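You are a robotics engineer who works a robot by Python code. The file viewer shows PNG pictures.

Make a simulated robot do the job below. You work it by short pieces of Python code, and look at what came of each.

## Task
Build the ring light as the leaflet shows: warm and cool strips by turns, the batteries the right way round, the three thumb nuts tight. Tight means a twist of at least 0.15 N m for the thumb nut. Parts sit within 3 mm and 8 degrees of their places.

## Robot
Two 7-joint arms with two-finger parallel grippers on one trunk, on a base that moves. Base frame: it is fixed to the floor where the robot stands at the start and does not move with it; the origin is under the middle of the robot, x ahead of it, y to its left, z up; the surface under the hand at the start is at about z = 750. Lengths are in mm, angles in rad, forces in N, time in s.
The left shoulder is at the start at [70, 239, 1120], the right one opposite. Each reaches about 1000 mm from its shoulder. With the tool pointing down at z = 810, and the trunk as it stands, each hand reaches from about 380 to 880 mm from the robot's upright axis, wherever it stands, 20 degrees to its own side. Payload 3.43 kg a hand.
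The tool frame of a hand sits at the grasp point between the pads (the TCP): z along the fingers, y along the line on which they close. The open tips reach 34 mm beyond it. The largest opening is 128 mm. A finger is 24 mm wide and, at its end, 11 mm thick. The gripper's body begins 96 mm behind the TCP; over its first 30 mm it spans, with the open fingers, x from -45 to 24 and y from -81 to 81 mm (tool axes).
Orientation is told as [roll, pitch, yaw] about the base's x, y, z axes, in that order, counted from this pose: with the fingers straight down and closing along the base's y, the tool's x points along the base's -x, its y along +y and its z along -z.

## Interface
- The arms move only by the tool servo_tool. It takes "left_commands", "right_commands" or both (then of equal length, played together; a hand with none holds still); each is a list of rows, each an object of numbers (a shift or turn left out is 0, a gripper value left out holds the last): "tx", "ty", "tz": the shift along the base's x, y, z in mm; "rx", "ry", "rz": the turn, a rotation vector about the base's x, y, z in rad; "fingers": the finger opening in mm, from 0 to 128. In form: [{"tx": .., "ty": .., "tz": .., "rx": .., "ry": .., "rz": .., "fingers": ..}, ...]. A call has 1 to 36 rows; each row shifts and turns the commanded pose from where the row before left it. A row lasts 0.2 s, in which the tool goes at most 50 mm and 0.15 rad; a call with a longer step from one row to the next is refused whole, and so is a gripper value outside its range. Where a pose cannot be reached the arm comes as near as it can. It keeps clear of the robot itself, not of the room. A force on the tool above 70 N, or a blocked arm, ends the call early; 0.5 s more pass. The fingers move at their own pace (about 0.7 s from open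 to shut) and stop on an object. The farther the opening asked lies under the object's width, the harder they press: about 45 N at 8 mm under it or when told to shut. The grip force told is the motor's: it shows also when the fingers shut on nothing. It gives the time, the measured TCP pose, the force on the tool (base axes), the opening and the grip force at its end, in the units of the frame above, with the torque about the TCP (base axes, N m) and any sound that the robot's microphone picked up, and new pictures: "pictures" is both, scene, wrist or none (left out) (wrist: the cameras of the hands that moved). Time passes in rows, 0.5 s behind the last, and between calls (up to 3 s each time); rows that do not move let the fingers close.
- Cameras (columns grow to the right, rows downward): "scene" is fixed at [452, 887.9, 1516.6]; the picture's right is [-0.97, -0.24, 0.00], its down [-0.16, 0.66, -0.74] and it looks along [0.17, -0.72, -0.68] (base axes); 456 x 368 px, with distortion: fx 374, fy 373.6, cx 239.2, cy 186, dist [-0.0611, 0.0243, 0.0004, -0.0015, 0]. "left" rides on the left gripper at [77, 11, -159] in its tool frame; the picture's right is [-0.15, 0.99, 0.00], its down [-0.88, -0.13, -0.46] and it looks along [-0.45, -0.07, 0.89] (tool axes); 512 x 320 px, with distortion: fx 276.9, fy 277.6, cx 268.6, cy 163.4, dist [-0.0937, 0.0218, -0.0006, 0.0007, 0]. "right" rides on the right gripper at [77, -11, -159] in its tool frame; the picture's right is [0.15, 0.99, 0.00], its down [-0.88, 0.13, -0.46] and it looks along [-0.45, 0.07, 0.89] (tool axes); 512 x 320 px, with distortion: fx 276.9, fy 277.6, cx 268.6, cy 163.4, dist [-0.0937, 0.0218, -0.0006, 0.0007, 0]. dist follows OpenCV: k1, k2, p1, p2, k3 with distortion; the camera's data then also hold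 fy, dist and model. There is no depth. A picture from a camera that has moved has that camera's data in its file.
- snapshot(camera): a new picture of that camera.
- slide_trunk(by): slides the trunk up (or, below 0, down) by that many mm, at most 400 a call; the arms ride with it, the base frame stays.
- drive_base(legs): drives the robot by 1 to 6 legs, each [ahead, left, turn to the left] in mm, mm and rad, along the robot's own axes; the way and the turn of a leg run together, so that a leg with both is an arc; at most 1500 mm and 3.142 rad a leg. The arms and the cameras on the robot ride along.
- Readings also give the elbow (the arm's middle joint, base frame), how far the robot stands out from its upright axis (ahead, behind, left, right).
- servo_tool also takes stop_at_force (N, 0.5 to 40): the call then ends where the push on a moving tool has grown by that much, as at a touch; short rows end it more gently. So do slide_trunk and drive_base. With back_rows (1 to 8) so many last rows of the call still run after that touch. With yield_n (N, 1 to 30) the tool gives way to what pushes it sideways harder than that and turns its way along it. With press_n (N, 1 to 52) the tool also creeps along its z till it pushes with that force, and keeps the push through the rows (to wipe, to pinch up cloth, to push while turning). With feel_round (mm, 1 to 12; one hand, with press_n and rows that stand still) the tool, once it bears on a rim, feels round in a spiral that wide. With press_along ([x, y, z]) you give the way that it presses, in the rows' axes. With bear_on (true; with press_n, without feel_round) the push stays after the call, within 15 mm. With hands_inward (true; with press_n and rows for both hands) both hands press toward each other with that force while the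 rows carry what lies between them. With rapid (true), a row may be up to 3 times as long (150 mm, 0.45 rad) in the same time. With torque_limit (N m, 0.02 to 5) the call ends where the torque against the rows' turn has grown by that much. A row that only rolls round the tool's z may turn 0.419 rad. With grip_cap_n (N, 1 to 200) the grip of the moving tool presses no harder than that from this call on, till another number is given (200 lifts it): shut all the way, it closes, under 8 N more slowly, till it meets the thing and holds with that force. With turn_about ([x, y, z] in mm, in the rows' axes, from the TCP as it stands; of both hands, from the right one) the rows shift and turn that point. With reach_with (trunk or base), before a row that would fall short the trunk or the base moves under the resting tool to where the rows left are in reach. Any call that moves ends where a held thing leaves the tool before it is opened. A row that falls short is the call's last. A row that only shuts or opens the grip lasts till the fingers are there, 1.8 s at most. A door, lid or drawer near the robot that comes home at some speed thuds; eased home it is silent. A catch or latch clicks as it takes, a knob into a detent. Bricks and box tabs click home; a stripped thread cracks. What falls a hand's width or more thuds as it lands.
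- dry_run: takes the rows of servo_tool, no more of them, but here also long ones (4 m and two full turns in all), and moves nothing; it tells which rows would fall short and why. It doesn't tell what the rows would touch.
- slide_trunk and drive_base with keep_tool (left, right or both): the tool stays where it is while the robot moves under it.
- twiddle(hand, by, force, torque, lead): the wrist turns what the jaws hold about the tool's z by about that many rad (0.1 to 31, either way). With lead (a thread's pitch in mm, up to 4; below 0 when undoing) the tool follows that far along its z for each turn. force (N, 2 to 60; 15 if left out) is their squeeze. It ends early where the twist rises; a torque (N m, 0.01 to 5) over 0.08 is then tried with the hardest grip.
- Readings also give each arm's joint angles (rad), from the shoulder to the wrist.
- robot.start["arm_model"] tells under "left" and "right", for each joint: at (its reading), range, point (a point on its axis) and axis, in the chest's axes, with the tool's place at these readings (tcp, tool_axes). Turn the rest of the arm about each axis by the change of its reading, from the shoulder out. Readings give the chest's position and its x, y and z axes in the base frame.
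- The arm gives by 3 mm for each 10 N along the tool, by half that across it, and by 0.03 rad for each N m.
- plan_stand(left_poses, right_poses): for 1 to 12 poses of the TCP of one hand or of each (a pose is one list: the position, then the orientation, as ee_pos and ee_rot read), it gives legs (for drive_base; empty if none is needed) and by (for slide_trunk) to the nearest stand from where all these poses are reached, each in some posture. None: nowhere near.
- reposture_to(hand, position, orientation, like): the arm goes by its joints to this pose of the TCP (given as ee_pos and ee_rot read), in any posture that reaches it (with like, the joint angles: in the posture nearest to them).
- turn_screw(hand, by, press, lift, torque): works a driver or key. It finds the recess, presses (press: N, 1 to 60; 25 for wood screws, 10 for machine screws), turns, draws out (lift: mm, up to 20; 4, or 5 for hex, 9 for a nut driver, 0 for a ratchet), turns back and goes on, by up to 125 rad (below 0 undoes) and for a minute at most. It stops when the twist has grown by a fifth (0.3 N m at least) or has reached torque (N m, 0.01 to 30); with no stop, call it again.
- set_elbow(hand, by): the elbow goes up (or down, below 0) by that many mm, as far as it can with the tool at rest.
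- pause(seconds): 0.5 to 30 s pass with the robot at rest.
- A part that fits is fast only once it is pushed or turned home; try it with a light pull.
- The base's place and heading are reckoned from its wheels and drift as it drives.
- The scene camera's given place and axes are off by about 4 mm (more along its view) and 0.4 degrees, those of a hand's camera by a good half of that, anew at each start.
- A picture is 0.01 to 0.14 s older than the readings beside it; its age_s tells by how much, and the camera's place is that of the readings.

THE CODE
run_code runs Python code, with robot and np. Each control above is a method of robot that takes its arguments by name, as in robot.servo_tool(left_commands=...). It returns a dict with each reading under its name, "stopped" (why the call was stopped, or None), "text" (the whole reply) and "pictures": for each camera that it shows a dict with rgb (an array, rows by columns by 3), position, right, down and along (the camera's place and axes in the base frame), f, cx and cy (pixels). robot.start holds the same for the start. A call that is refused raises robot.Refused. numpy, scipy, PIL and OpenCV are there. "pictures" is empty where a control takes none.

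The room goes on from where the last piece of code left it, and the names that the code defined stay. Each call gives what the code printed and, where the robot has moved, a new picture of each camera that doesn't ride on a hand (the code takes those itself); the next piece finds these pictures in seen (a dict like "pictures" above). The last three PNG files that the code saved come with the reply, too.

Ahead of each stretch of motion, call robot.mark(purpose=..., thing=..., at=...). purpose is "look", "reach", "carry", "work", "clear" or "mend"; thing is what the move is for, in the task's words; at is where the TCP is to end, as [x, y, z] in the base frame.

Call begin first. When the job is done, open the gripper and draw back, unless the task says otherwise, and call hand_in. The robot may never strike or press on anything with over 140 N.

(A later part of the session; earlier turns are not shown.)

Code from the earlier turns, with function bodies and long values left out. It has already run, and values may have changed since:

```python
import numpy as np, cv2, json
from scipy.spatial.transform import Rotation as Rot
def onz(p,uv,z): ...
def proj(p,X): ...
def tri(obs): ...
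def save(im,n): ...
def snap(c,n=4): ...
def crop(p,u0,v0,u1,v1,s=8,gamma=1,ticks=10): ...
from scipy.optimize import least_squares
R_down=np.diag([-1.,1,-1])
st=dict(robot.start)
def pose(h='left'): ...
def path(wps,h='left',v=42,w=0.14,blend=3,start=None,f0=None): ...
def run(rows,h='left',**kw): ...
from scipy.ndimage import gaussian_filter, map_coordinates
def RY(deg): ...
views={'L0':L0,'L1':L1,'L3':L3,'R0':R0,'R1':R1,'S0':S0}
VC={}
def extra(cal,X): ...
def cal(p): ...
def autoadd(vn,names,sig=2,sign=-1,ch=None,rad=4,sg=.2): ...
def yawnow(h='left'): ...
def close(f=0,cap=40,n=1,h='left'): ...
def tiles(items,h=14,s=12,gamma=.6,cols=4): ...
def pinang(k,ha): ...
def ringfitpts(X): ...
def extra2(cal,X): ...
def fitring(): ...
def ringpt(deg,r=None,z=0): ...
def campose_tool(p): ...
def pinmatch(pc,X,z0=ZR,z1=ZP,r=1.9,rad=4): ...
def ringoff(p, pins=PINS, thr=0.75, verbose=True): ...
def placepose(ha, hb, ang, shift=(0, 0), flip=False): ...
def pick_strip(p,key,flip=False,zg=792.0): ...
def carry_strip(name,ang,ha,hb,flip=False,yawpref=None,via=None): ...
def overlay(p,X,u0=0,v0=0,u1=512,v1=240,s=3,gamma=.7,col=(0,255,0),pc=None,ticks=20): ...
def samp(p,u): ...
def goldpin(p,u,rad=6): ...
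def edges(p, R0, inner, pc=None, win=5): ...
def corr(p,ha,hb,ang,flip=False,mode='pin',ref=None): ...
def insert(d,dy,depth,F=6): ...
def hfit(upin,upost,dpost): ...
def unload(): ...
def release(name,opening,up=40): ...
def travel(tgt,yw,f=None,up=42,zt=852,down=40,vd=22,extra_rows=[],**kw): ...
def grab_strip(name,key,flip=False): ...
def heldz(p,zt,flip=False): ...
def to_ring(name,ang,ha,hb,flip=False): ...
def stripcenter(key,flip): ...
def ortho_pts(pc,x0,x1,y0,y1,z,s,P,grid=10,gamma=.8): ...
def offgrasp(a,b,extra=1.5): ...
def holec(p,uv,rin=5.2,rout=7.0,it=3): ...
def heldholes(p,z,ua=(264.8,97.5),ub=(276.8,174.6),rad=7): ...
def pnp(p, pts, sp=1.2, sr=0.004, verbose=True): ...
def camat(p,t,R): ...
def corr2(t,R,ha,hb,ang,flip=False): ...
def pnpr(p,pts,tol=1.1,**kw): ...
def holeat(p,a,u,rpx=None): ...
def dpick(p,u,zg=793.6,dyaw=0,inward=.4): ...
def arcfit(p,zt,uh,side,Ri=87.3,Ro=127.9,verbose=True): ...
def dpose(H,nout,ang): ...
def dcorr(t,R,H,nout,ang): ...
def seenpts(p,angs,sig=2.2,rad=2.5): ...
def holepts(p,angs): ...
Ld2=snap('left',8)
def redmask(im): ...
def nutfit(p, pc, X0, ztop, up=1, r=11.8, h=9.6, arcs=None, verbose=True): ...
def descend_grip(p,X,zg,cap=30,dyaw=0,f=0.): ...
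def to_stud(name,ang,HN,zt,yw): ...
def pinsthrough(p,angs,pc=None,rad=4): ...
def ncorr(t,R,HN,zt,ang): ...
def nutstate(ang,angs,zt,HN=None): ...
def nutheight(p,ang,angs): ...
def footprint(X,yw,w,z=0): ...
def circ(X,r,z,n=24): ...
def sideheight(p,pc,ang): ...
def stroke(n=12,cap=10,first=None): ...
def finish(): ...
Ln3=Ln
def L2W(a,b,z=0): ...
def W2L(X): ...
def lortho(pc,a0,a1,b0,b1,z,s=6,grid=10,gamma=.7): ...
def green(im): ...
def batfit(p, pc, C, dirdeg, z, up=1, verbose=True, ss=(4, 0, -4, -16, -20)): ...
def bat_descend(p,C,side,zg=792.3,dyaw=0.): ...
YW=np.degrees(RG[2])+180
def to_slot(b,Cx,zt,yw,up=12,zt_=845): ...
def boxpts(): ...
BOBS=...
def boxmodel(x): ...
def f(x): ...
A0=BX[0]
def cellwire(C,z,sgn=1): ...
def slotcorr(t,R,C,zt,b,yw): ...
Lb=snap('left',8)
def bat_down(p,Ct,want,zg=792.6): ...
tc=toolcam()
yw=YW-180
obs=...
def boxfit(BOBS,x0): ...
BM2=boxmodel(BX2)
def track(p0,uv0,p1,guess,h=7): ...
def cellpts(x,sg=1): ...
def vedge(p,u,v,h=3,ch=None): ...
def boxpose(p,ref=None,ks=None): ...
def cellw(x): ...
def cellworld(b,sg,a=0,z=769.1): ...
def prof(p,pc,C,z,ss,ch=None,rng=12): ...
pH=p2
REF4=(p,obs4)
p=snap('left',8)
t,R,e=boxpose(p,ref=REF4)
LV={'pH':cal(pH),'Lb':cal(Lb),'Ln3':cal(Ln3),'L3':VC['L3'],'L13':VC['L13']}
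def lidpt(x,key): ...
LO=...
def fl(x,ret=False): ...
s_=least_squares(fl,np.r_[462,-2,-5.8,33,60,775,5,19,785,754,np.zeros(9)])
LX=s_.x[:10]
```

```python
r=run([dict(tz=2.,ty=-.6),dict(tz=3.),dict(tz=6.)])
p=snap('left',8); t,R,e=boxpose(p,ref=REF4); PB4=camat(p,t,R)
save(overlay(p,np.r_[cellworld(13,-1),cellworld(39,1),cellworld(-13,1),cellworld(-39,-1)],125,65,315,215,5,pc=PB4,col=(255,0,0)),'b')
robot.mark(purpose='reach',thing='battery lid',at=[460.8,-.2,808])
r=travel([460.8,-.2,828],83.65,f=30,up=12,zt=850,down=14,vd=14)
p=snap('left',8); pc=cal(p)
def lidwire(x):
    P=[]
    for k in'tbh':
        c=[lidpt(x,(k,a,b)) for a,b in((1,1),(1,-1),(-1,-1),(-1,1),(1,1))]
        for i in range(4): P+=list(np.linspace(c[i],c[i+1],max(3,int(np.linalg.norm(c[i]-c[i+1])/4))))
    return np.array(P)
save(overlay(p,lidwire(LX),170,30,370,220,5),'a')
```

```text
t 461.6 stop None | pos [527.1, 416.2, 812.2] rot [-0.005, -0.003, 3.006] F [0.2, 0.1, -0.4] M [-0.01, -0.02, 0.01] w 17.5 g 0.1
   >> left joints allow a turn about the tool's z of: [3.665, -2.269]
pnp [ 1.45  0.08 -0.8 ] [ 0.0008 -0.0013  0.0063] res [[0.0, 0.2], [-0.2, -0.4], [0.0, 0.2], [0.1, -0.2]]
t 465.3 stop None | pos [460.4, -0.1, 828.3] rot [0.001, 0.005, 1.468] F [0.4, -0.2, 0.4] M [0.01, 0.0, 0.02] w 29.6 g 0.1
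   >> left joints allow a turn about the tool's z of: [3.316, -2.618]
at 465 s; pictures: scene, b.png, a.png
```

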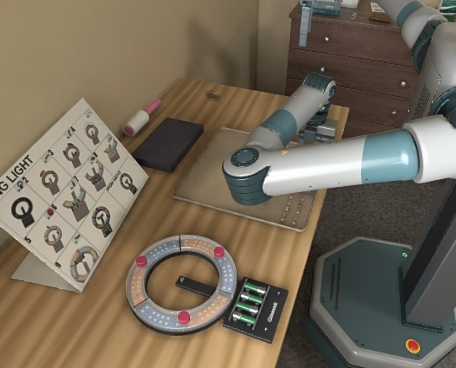

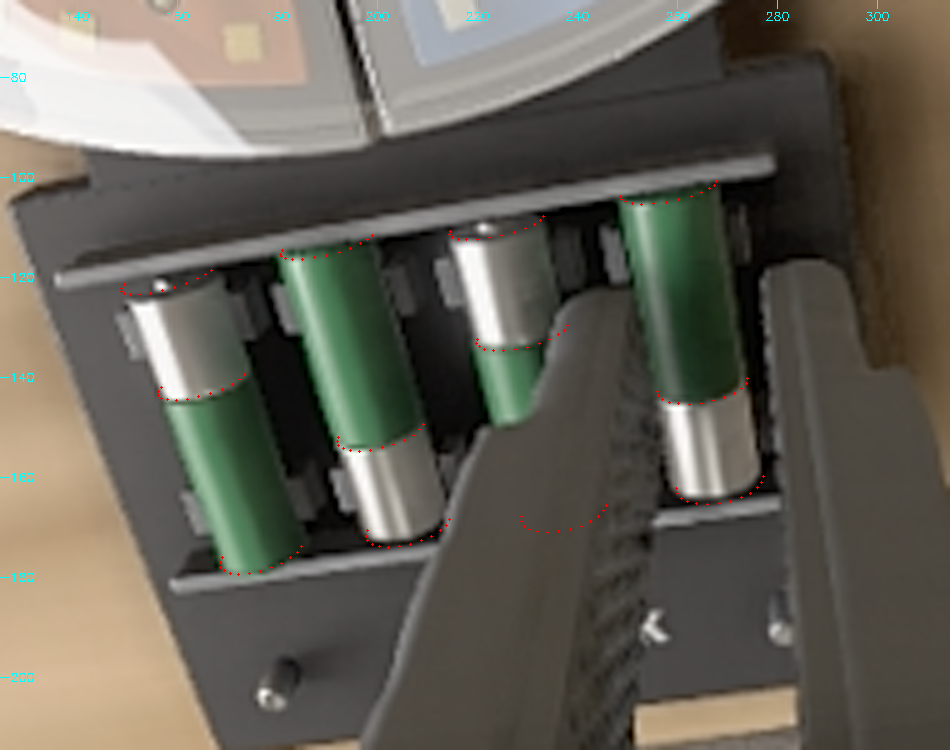

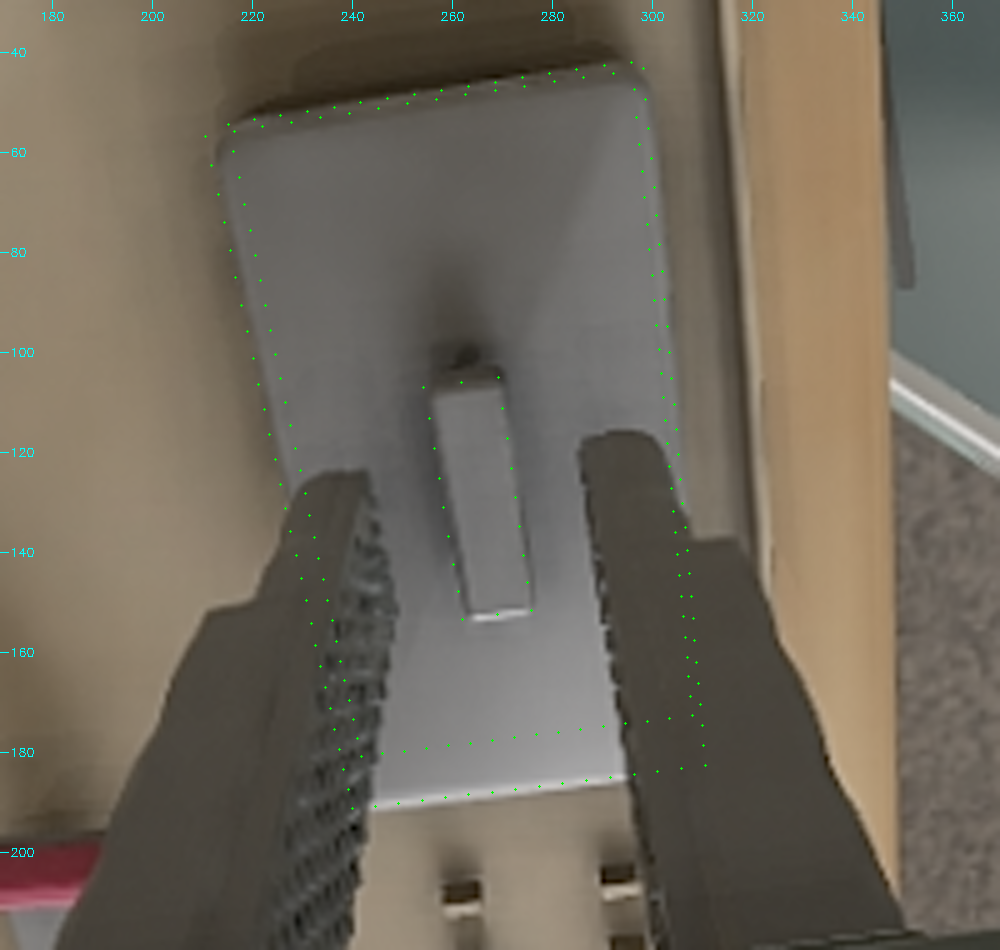

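```python
pL0=p
r=descend_grip(p,[460.3,.3],808.6,cap=30,dyaw=-.2)
p=snap('left',8); pL1=p; print(campose_tool(p)[0])
if 9<st['left_grip_width']<13:
    robot.mark(purpose='carry',thing='battery lid',at=list(L2W(A0,0,817)))
    r=run([dict(tz=6.),dict(tz=12.),dict(tz=16.)])
p=snap('left',8); pL2=p
save(np.hstack([crop(q_,195,25,325,215,4.5 and 5,.7,ticks=10) for q_ in(pL1,pL2)]),'a')
```

```text
pick [0.64 0.17] -20.6
t 467.6 stop None | pos [461.3, 0.6, 810.0] rot [0.006, 0.003, 1.458] F [-0.4, -0.4, 0.4] M [0.02, 0.02, 0.01] w 10.9 g 30.0
   >> left joints allow a turn about the tool's z of: [3.316, -2.793]
[461.9955368    1.08139778 810.48212015]
t 469.1 stop None | pos [461.8, 0.3, 841.8] rot [0.006, 0.003, 1.458] F [-0.2, 0.1, -1.2] M [0.0, 0.01, 0.02] w 10.9 g 28.6
   >> left joints allow a turn about the tool's z of: [3.316, -2.618]
at 469 s; pictures: scene, a.png
```

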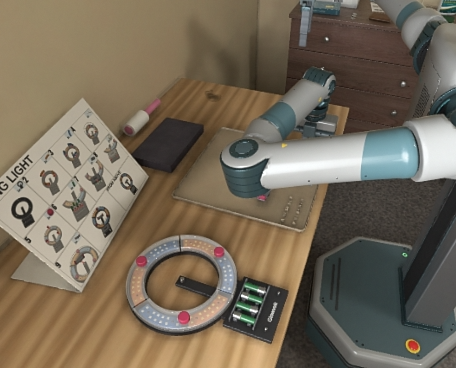

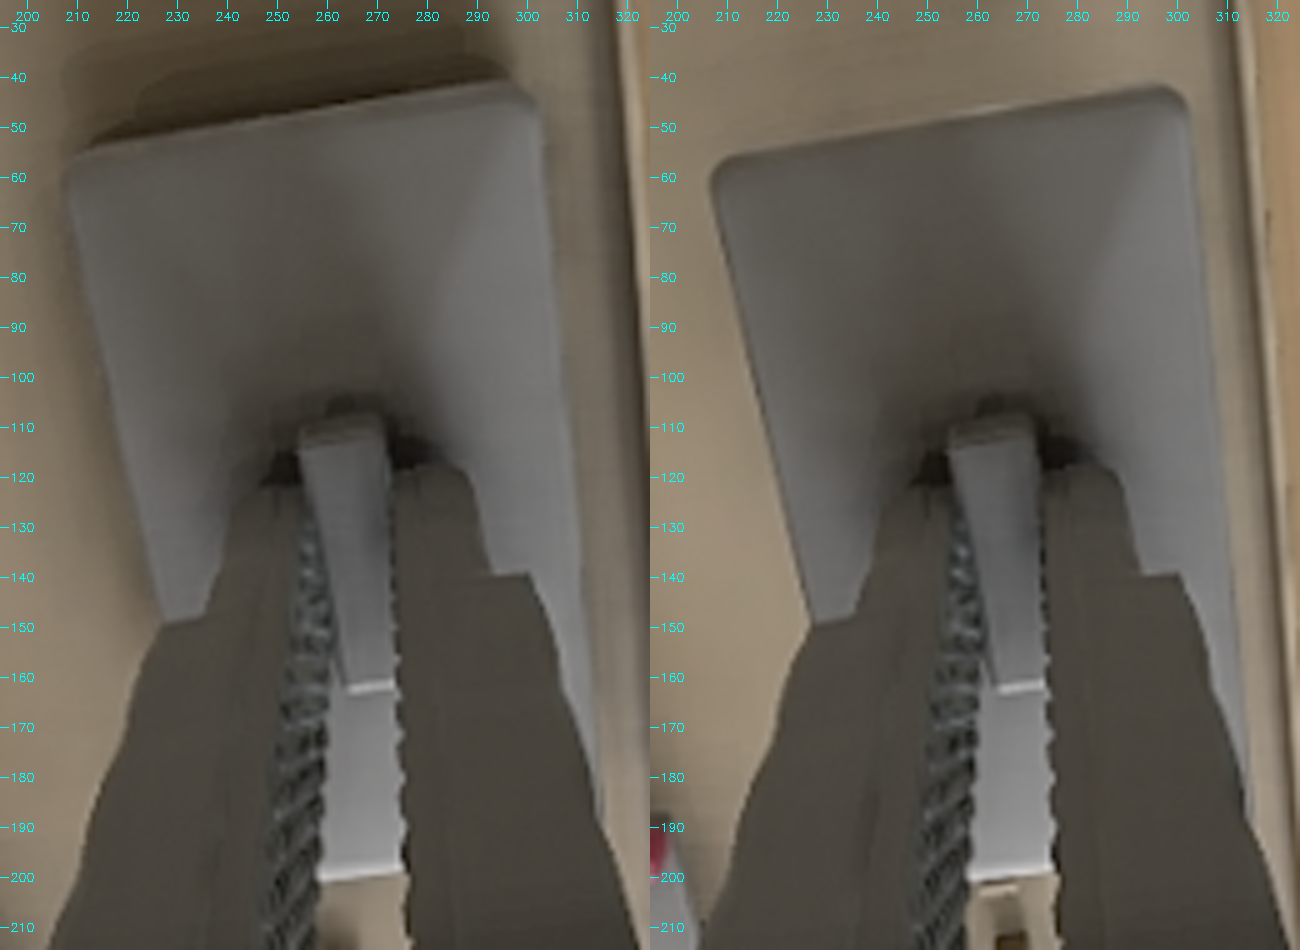

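```python
def edge_along(p,cam,X,n,rng=2.5,ch=None):
    tt=np.arange(-rng,rng+.01,.05); im=np.asarray(p['rgb'],np.float32); g=gaussian_filter(im.mean(2) if ch is None else im@np.array(ch,np.float32),.6)
    u=proj(cam,np.array(X)+tt[:,None]*np.array(n)); s=map_coordinates(g,[u[:,1],u[:,0]],order=3); d=np.abs(np.gradient(s)); return round(float(tt[d.argmax()]),2)
zt=37.7; RBc=[1,0,-1]
print('left',[(x,edge_along(p,tc,[x,-32.4,zt+1],[0,1,0],ch=RBc)) for x in(50,35,20,5,-5)])
print('right',[(x,edge_along(p,tc,[x,32.4,zt+1],[0,1,0],ch=RBc)) for x in(50,35,20,5,-10,-30)])
print('near bottom',[(y,edge_along(p,tc,[58.8,y,zt+19],[1,0,0],ch=RBc)) for y in(-25,-12,0,12,25)])
print('far top',[(y,edge_along(p,tc,[-58.8,y,zt+1],[1,0,0],4,ch=RBc)) for y in(-8,-5,-2)])
print('handle far',[(y,edge_along(p,tc,[-19.3,y,zt-10],[1,0,0])) for y in(-2,0,2)], 'near',[(y,edge_along(p,tc,[19.3,y,zt-10],[1,0,0],1.5)) for y in(-2,0,2)])
def lidtool(cx=0,cy=0,z=zt):
    P=lidwire([0,0,90,32.4,58.8,0,5.65,19.3,-10.2,19]); return P+[cx,cy,z]
save(overlay(p,lidtool(),195,25,325,215,5,pc=tc),'a')
# plate corners from registered pictures
q=BOBS['q'][0]; tq,Rq,_=pnpr(q,[(BM2[k],np.array(v),.4) for k,v in obs.items()],tol=2); PQ=camat(q,tq,Rq)
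save(np.hstack([lortho(PQ,-250,-110,-75,75,762,s=4,gamma=.6),lortho(PB4,-250,-110,-75,75,762,s=4,gamma=.6)]),'b')
```

```text
left [(50, -0.3), (35, -0.3), (20, -0.25), (5, -0.4), (-5, -0.3)]
right [(50, 0.4), (35, 0.35), (20, 0.45), (5, 0.35), (-10, 0.25), (-30, 0.3)]
near bottom [(-25, 1.35), (-12, 1.05), (0, 1.4), (12, 1.3), (25, 1.8)]
far top [(-8, -0.0), (-5, -0.0), (-2, 0.05)]
handle far [(-2, 2.1), (0, 2.2), (2, -1.55)] near [(-2, 0.25), (0, 0.1), (2, 0.25)]
pnp [ 1.12 -0.12 -0.8 ] [0.     0.     0.0035] res [[-0.3, 0.3], [0.4, 0.4], [-0.2, 0.1], [0.4, 0.5], [-0.2, -0.1], [-0.1, -0.7], [-0.2, -0.2], [0.1, -0.5], [0.1, 0.2]]
at 469 s; pictures: a.png, b.png
```

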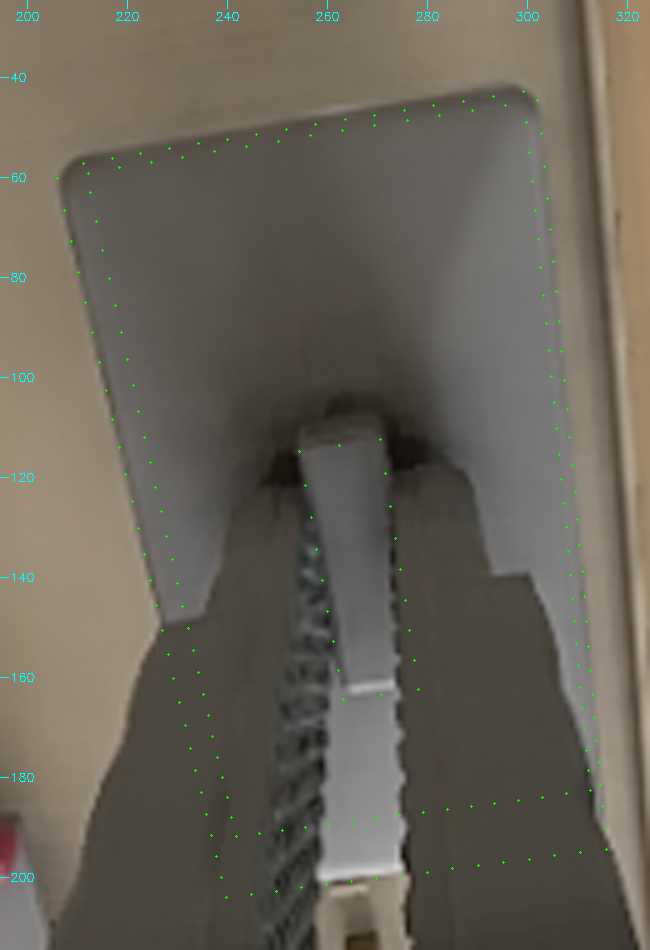

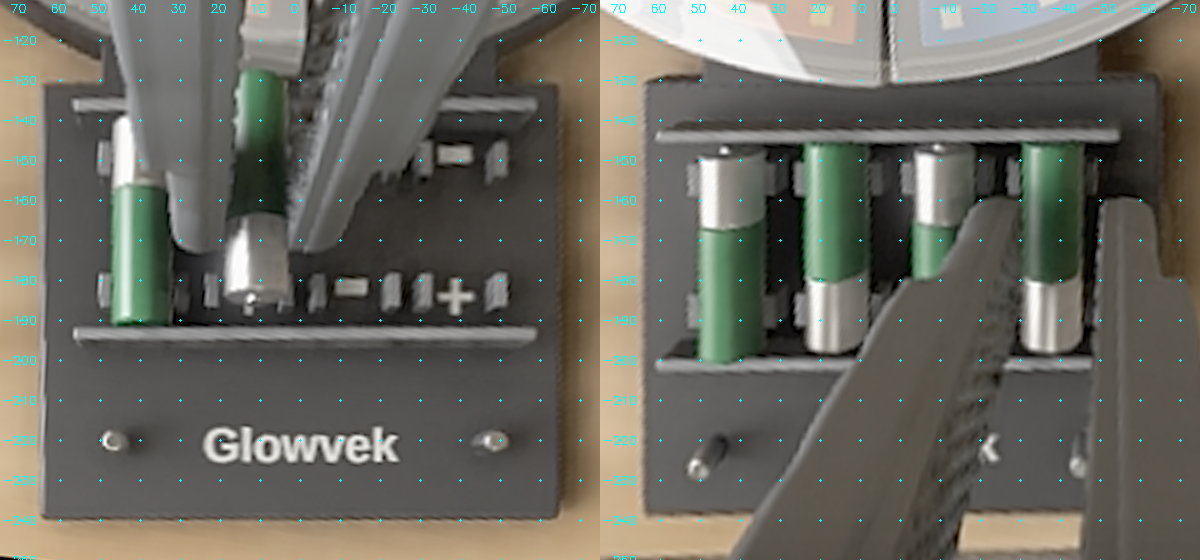

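```python
tg=L2W(A0,.7,838)
rows=path([(pose()[0]+[6,30,12],None,None),(L2W(A0-3,-60,856),RY(YW-90),None),(L2W(A0,-3,849),None,None),(tg,None,None,14)],blend=2)
r=run(rows)
p=snap('left',8); pc=cal(p); pL3=p
for k,(a,b) in dict(CfL=(-131,64),CfR=(-131,-64),CnL=(-239,64),CnR=(-239,-64)).items(): BM2[k]=L2W(a,b,762)
save(overlay(p,list(BM2.values()),140,10,400,230,4),'a')
save(lortho(pc,-250,-110,-75,75,762,s=6,gamma=.6),'b')
```

```text
t 472.9 stop None | pos [529.5, 459.4, 837.9] rot [-0.005, 0.002, 1.446] F [0.1, -0.6, -1.1] M [0.0, -0.03, 0.0] w 10.9 g 29.7
   >> left joints allow a turn about the tool's z of: [1.92, -3.84]
at 473 s; pictures: scene, a.png, b.png
```

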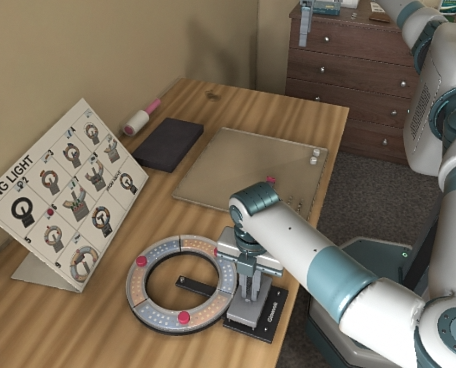

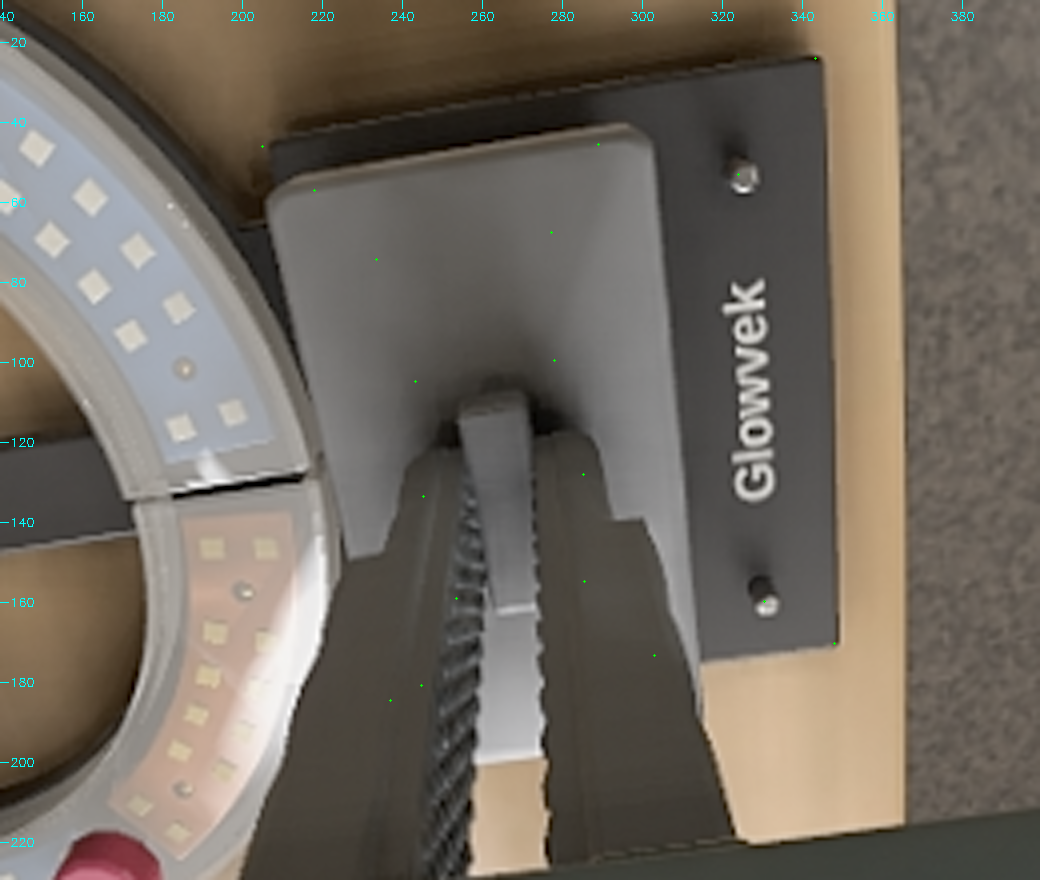

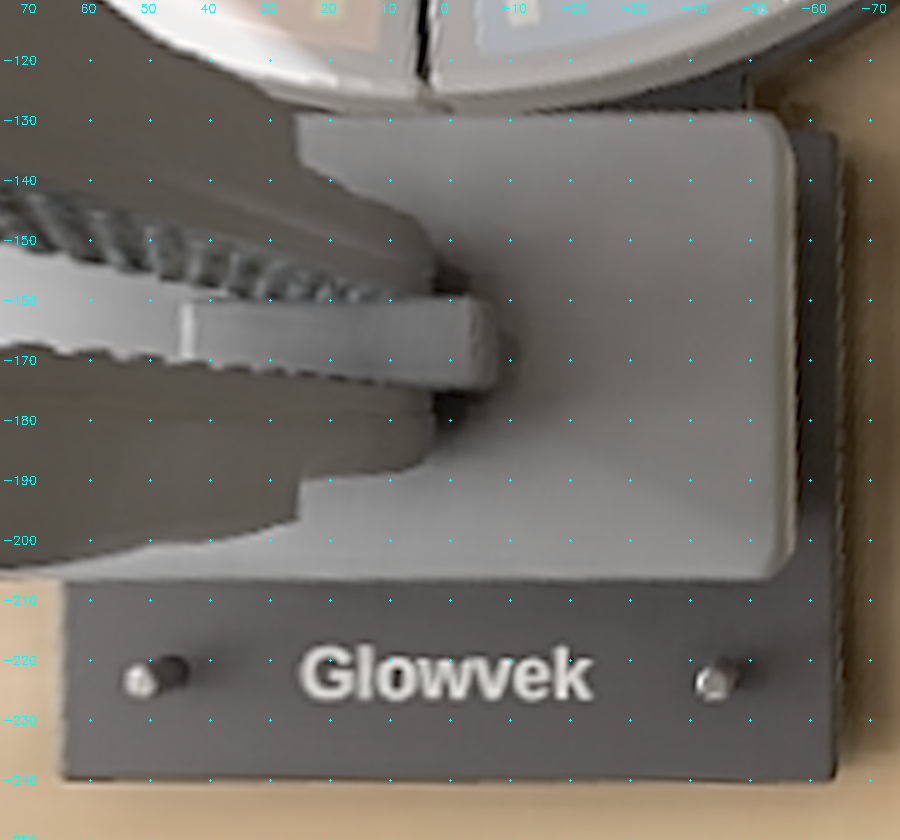

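```python
def ortho_match(pcam,ref,a0,a1,b0,b1,z=762,s=4):
    def O(c,da=0,db=0):
        A,B=np.meshgrid(np.arange(a0,a1,1/s),np.arange(b0,b1,1/s),indexing='ij'); u=proj(c,L2W(A+da,B+db,z))
        g=map_coordinates(np.asarray(c['rgb'],np.float32).mean(2),[u[...,1],u[...,0]],order=1); g=gaussian_filter(g,1.5)-gaussian_filter(g,12); return (g-g.mean())/g.std()
    R0=O(ref); best=min([(i,j) for i in np.arange(-3,3.1,1) for j in np.arange(-3,3.1,1)],key=lambda d:((O(pcam,*d)-R0)**2).mean())
    s_=least_squares(lambda d:(O(pcam,*(d-10))-R0).ravel(),np.array(best)+10,diff_step=1e-2); d=s_.x-10
    c=np.array([(a0+a1)/2,(b0+b1)/2]); return L2W(*c,z),proj(pcam,L2W(*(c+d),z)),d.round(2),round(2*s_.cost/R0.size,2)
T1=ortho_match(pc,PQ,-228,-214,8,27); T2=ortho_match(pc,PQ,-228,-214,-27,-8); print(T1[2:],T2[2:])
ks=['CfR','CnR','CnL','SL','SR']
save(tiles([(p,proj(pc,BM2[k])+[1,0]) for k in ks]+[(q,proj(PQ,BM2[k])) for k in['CfR','CnR','CfL']],h=10,s=14),'a')
print({k:proj(PQ,BM2[k]).round(1) for k in['CfR','CnR','CfL']})
```

```text
(array([-0.92,  0.76]), np.float32(0.02)) (array([-1.05,  0.84]), np.float32(0.02))
{'CfR': array([187. , 177.5]), 'CnR': array([147.3,  47.6]), 'CfL': array([333.9, 158.4])}
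at 473 s; pictures: a.png
```

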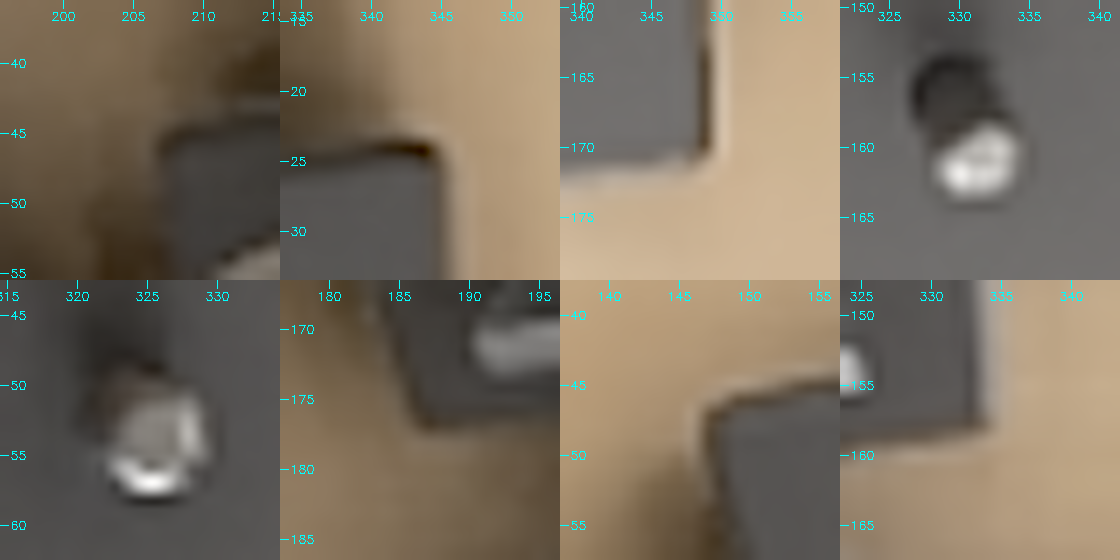

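```python
BM2['CfR']=onz(PQ,(186.2,177.7),762); BM2['CnR']=onz(PQ,(146.3,46.8),762); BM2['CfL']=onz(PQ,(334.2,158.5),762); BM2['CnL']=L2W(-239.5,64.3,762)
print({k:W2L(BM2[k]).round(1) for k in['CfR','CnR','CfL']}); BM2['T1']=T1[0]; BM2['T2']=T2[0]
obsL=dict(CfR=(206.3,45.3),CnR=(345,23.5),CnL=(349.4,171),SL=(331.4,161),SR=(325.8,54),T1=T1[1],T2=T2[1]); REFL=(p,obsL)
t,R,e=pnpr(p,[(BM2[k],np.array(v),.4) for k,v in obsL.items()],tol=2)
def lidcorr(t,R):
    c=t+R@[.7,0,56.7]; d=L2W(A0,0)[:2]-c[:2]; dy=(YW-90-np.degrees(Rot.from_matrix(R@R_down).as_euler('xyz')[2])+180)%360-180
    print('lid off (a,b)',(W2L(c)-[A0,0]).round(2),'rim z',c[2].round(1),'yaw corr',round(dy,2),'tilt',R[:2,2].round(4)); return d,dy,c[2]
d,dy,zc=lidcorr(t,R); print(d)
```

```text
{'CfR': array([-130.9,  -64.8]), 'CnR': array([-239.6,  -64.6]), 'CfL': array([-130.8,   64.3])}
pnp [ 0.75 -0.56 -0.23] [-0.0007 -0.0005  0.0013] res [[-0.2, 0.2], [0.5, 0.4], [0.1, 0.3], [0.1, -0.4], [-0.4, -0.1], [-0.0, -0.1], [-0.2, -0.2]]
lid off (a,b) [-0.92  1.28] rim z 779.8 yaw corr -0.16 tilt [0.0059 0.0018]
[ 0.74959952 -1.38370402]
at 473 s; pictures: none, as the robot has not moved
```

```python
r=insert(d,dy,zc-762+3,7)
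p=snap('left',8); t,R,e=boxpose(p,ref=REFL); d,dy,zc=lidcorr(t,R)
print('near bottom',[(y,edge_along(p,tc,[58.8,y,zt+19],[1,0,0])) for y in(-25,0,25)])
save(crop(p,170,10,380,215,5,.6),'a')
```

```text
t 474.9 stop stopped in row 8 (left hand): the force on the tool changed by as much as was asked; the commanded pose now lies on the row's line, as far along as the tool got | pos [531.5, 458.0, 828.6] rot [-0.005, 0.003, 1.446] F [0.1, 0.2, 0.8] M [-0.04, 0.03, 0.02] w 10.9 g 29.9
   >> left joints allow a turn about the tool's z of: [1.92, -3.84]
   >> stopped in row 8 (left hand): the force on the tool changed by as much as was asked; the commanded pose now lies on the row's line, as far along as the tool got
pnp [ 0.32 -0.33 -0.85] [-0.0004 -0.0004  0.0026] res [[-0.2, 0.3], [0.6, 0.5], [0.2, 0.3], [0.1, -0.7], [-0.4, -0.3], [-0.2, -0.1], [-0.3, -0.2]]
lid off (a,b) [ 1.11 -0.49] rim z 770.6 yaw corr -0.15 tilt [0.0063 0.001 ]
near bottom [(-25, 2.25), (0, 2.3), (25, 2.15)]
at 475 s; pictures: scene, a.png
```

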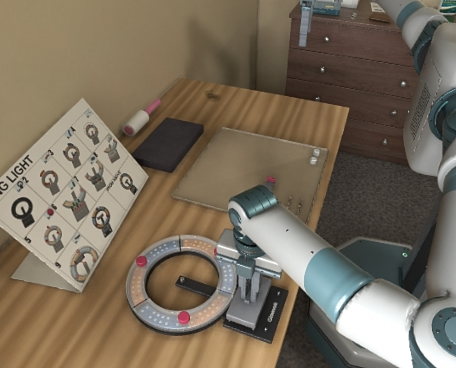

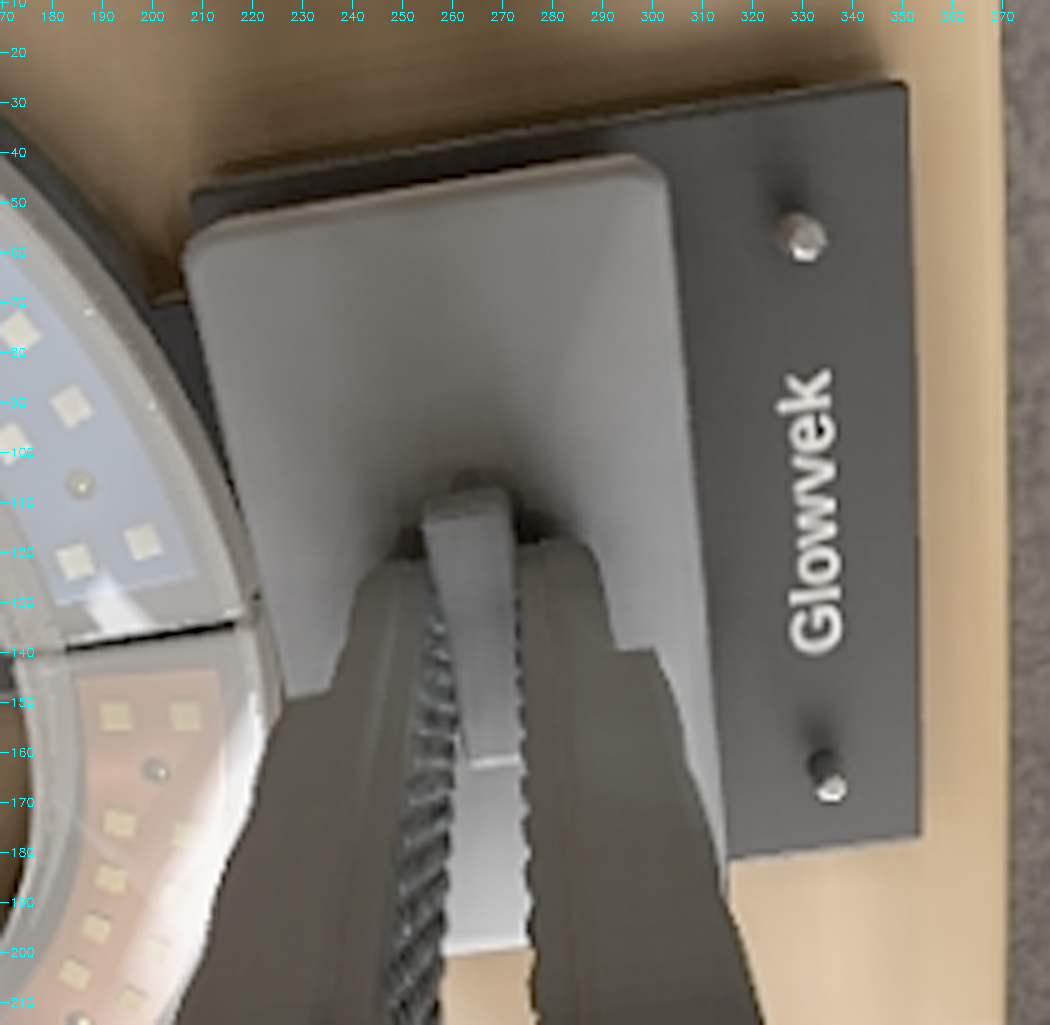

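```python
r=run([dict(tx=-1.1,ty=.6,tz=.3),dict()])
p=snap('left',8); t,R,e=boxpose(p,ref=REFL); d,dy,zc=lidcorr(t,R)
```

```text
t 475.5 stop None | pos [531.0, 459.2, 828.0] rot [-0.005, 0.002, 1.446] F [-0.4, 0.3, -1.3] M [-0.01, -0.03, -0.03] w 10.9 g 29.8
   >> left joints allow a turn about the tool's z of: [1.92, -3.84]
pnp [-0.15 -0.65 -1.33] [-0.0006 -0.0003  0.0019] res [[-0.1, 0.2], [0.5, 0.6], [0.2, 0.3], [0.1, -0.6], [-0.4, -0.3], [-0.1, -0.1], [-0.2, -0.2]]
lid off (a,b) [0.67 0.13] rim z 771.0 yaw corr -0.15 tilt [0.007  0.0012]
at 475 s; pictures: scene
```

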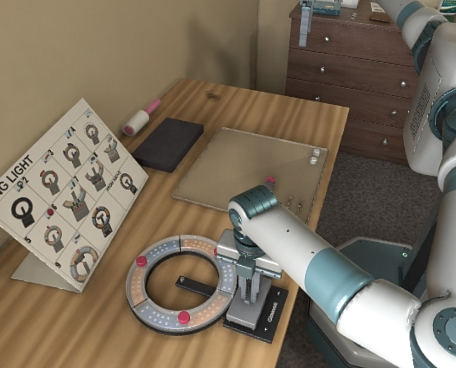

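```python
r=run([dict(tx=-.8,ty=0.),dict()]+[dict(tz=-2.4)]*5,stop_at_force=7)
p=snap('left',8); t,R,e=boxpose(p,ref=REFL); d,dy,zc=lidcorr(t,R)
save(crop(p,170,10,380,215,5,.6),'a')
```

```text
t 477.0 stop stopped in row 5 (left hand): the force on the tool changed by as much as was asked; the commanded pose now lies on the row's line, as far along as the tool got | pos [529.7, 459.5, 827.9] rot [-0.008, 0.002, 1.448] F [0.2, 0.0, 0.0] M [0.0, -0.04, -0.06] w 10.9 g 29.5
   >> left joints allow a turn about the tool's z of: [1.92, -3.84]
   >> stopped in row 5 (left hand): the force on the tool changed by as much as was asked; the commanded pose now lies on the row's line, as far along as the tool got
pnp [ 0.72 -0.65 -0.72] [-0.0003 -0.0005  0.0016] res [[-0.2, 0.2], [0.6, 0.6], [0.3, 0.3], [0.0, -0.5], [-0.3, -0.3], [-0.1, -0.1], [-0.3, -0.2]]
lid off (a,b) [-0.78  0.91] rim z 769.4 yaw corr -0.09 tilt [ 0.0064 -0.0001]
at 477 s; pictures: scene, a.png
```

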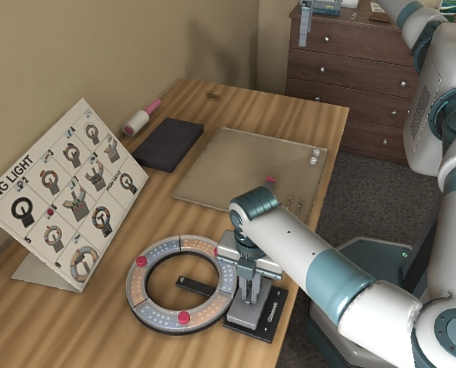

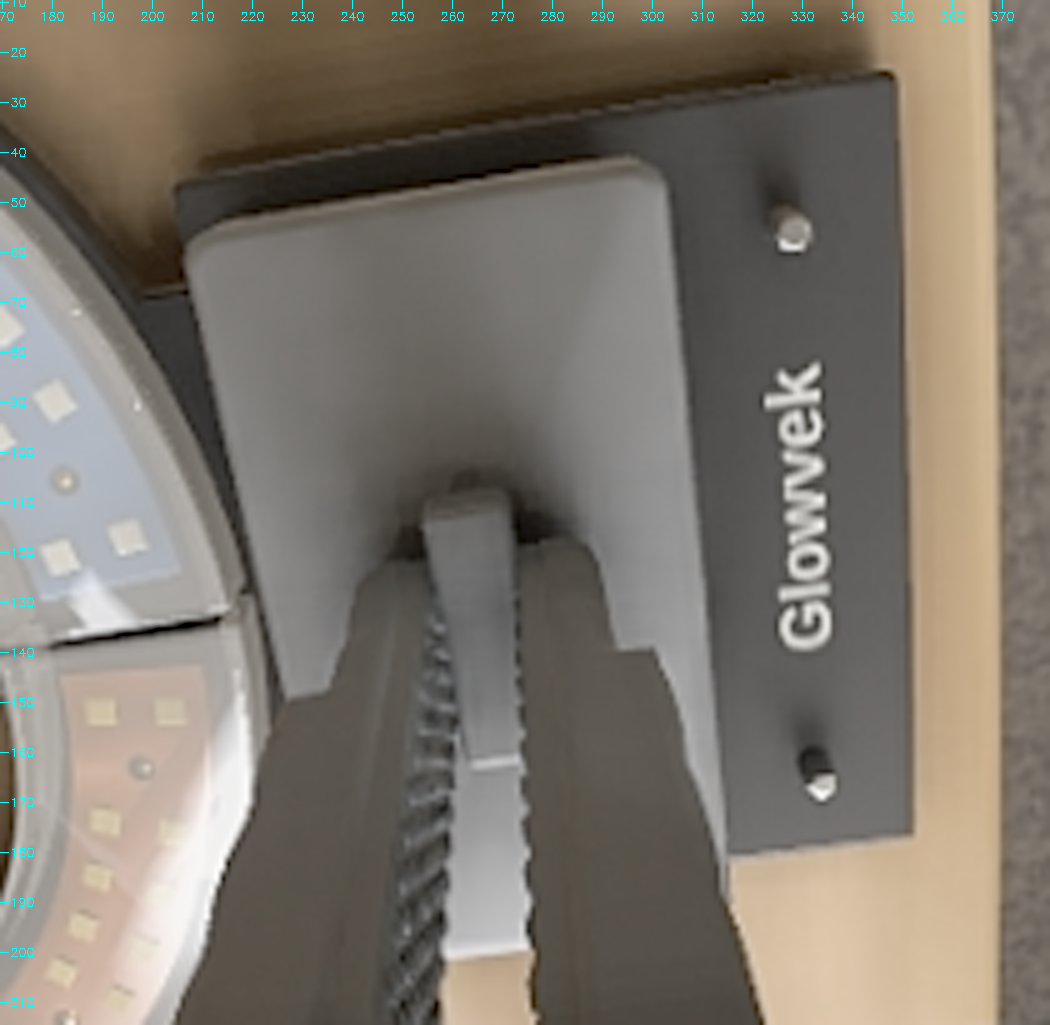

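```python
r=run([dict(tx=.6,ty=-.9)])
p=snap('left',8); t,R,e=boxpose(p,ref=REFL); d,dy,zc=lidcorr(t,R)
r=run([dict()]*10,press_n=12,feel_round=2)
print(r['text'][:700])
p=snap('left',8); t,R,e=boxpose(p,ref=REFL); d,dy,zc=lidcorr(t,R)
save(crop(p,170,10,380,215,5,.6),'a')
```

```text
t 477.5 stop None | pos [529.5, 459.0, 826.8] rot [-0.004, -0.001, 1.447] F [0.2, -0.1, -1.3] M [0.01, -0.01, 0.02] w 10.9 g 29.4
   >> left joints allow a turn about the tool's z of: [1.92, -3.84]
pnp [ 1.17 -2.09 -1.17] [-0.002  -0.0013  0.0023] res [[-0.2, 0.2], [0.6, 0.5], [0.1, 0.4], [0.2, -0.7], [-0.4, -0.3], [-0.2, -0.1], [-0.3, -0.2]]
lid off (a,b) [-0.77 -0.26] rim z 769.8 yaw corr -0.19 tilt [0.0065 0.0013]
t 481.4 stop stopped in row 10 (left hand): it sank and bears again, or is held from two sides; the commanded pose is now the measured one | pos [531.1, 459.5, 816.7] rot [0.002, 0.001, 1.45] F [0.2, 0.7, -0.6] M [0.03, -0.01, -0.02] w 10.9 g 29.5
   >> left joints allow a turn about the tool's z of: [1.92, -3.84]
   >> the left tool went since the first touch: [0.3, 2.2, -9.3]
   >> heard: snap
   >> stopped in row 10 (left hand): it sank and bears again, or is held from two sides; the commanded pose is now the measured one
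time: 481.4
left_ee_pos: [531.1, 459.5, 816.7]
left_ee_rot: [0.002, 0.001, 1.45]
left_force: [0.2, 0.7, -0.6]
left_mean force: [0.17, 0.38, 6.09]
left_moment: [0.03, -0.01, -0.02]
left_grip_width: 10.9
left_grasp_force: 29.5
left_joint angles: [1.225, 1.4, -1.386, 2.115, -1.702, 1.466, -0.974]
left_elbow: [253.3, 654.6, 1093.4]
right_ee_pos: [540.0, -439.5, 1060.2]
right_ee_rot: [-0.001, 0.002, -0.003]
right_force: [0.1, 0.4, 1.1]
right_mean force: [0.03, 0.11, -0.06]
right_moment: [0.01, -0.03, -0.02]
right_grip_width: 128.0
right_grasp_force: 0.1
right_joint angles: [1.826, 1.281, -1.367, 2.025, -1.295, 1.937, -2.339]
right_elbow: [299.7, -639.3, 1169.5]
left joints allow a turn about the 
pnp [ 0.5  -0.58 -0.23] [-0.0005 -0.0005  0.0033] res [[-0.3, 0.2], [0.6, 0.6], [0.2, 0.3], [0.2, -0.6], [-0.3, -0.3], [-0.2, -0.1], [-0.3, -0.1]]
lid off (a,b) [-0.25  1.35] rim z 759.5 yaw corr -0.21 tilt [-0.0004  0.002 ]
at 481 s; pictures: scene, a.png
```

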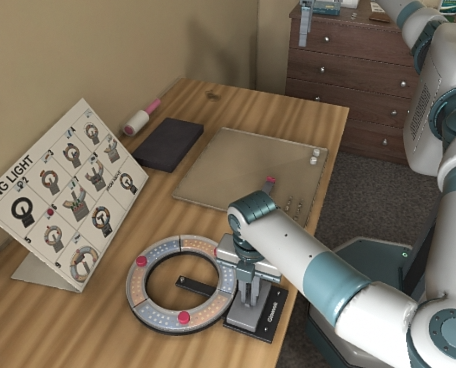

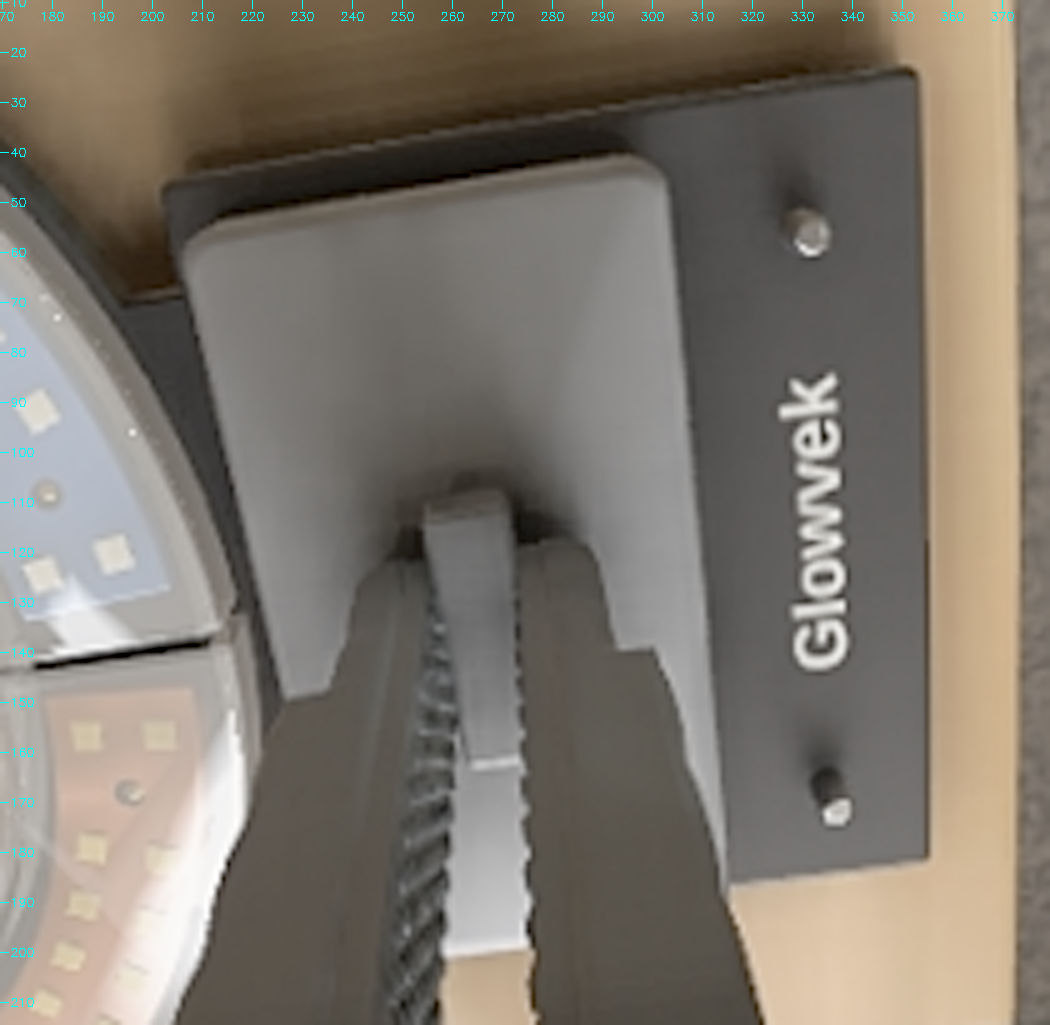

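```python
r=release('battery lid',33)
KN1=np.array([442.3,-95.8]); KN2=np.array([437.4,-141.3])
robot.mark(purpose='reach',thing='first knob',at=[*KN1,790])
r=travel([*KN1,812],yw,up=20,zt=852,down=20,vd=14)
p=snap('left',8); pc=cal(p); pK0=p
save(overlay(p,np.r_[circ(KN1,11,766.5),circ(KN2,11,766.5)],170,60,330,190,7),'a')
s=snap('scene',12); save(crop(s,205,265,305,350,10,.7),'b')
```

```text
t 481.9 stop None | pos [531.1, 459.2, 817.0] rot [0.004, 0.001, 1.45] F [-0.1, 0.2, -0.3] M [-0.03, 0.03, -0.01] w 32.8 g 0.1
   >> left joints allow a turn about the tool's z of: [1.92, -3.84]
t 486.7 stop None | pos [443.6, -93.7, 811.4] rot [-0.004, 0.001, -0.125] F [0.1, 0.2, -0.1] M [0.0, 0.01, 0.0] w 32.8 g 0.0
   >> left joints allow a turn about the tool's z of: [1.745, -4.189]
at 487 s; pictures: scene, a.png, b.png
```

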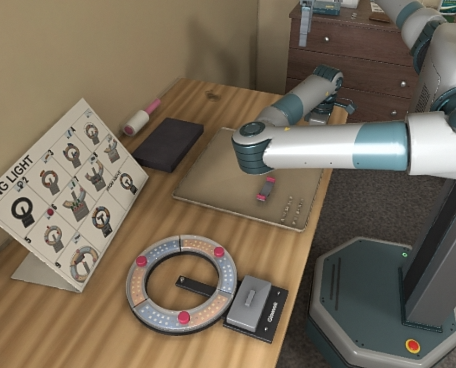

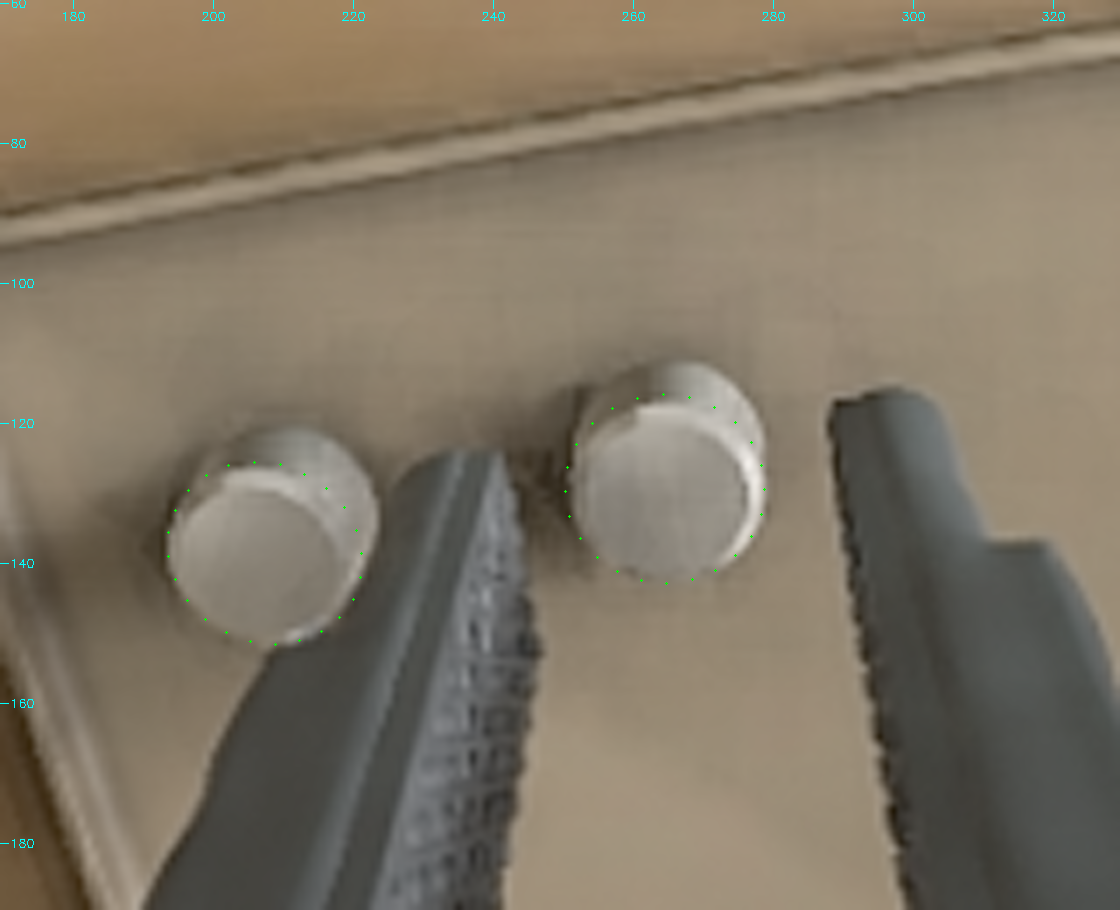

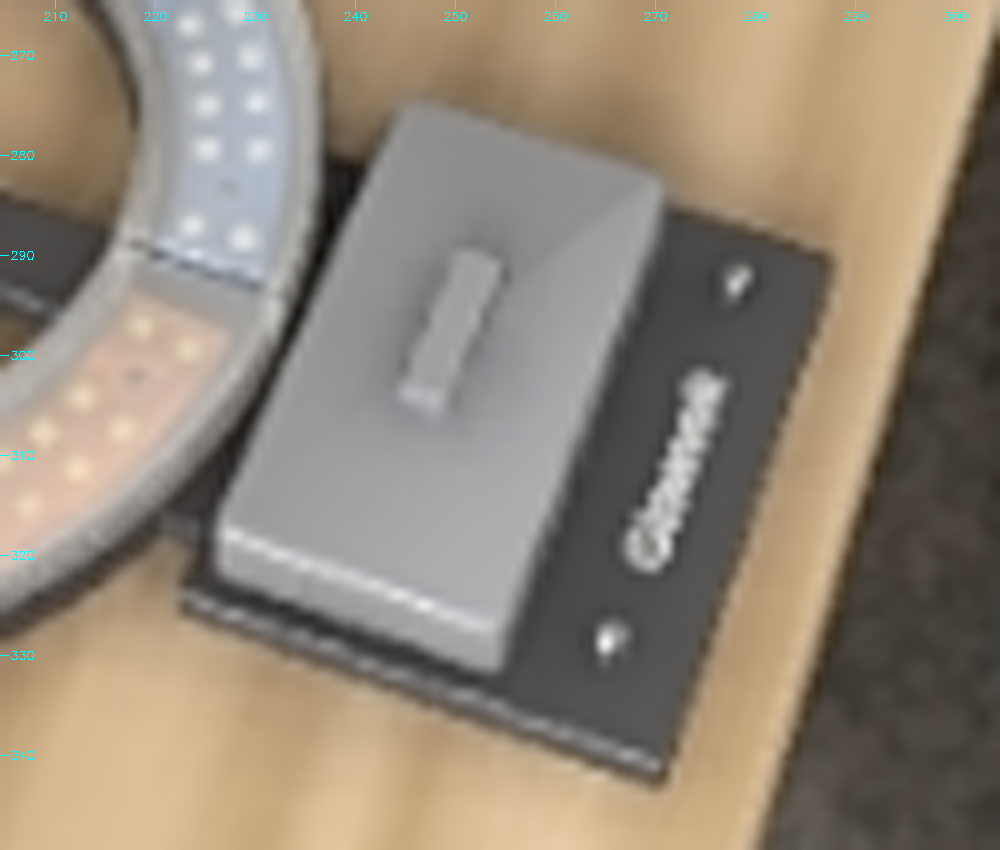

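```python
for uv in((264.2,130.6),(205.8,140.4)): print(onz(pc,uv,767.))
K=onz(pc,(264.2,130.6),767.); K2=onz(pc,(205.8,140.4),767.)
W_=np.r_[circ(K,9.3,767),circ(K,10.5,766),circ(K,11.3,753.7),circ(K2,9.3,767),circ(K2,10.5,766),circ(K2,11.3,753.7)]
save(overlay(p,W_,185,100,290,160,11,col=(255,0,0)),'a')
```

```text
[442.82063594 -96.19833842 767.        ]
[ 438.18092905 -142.80623758  767.        ]
at 487 s; pictures: a.png
```

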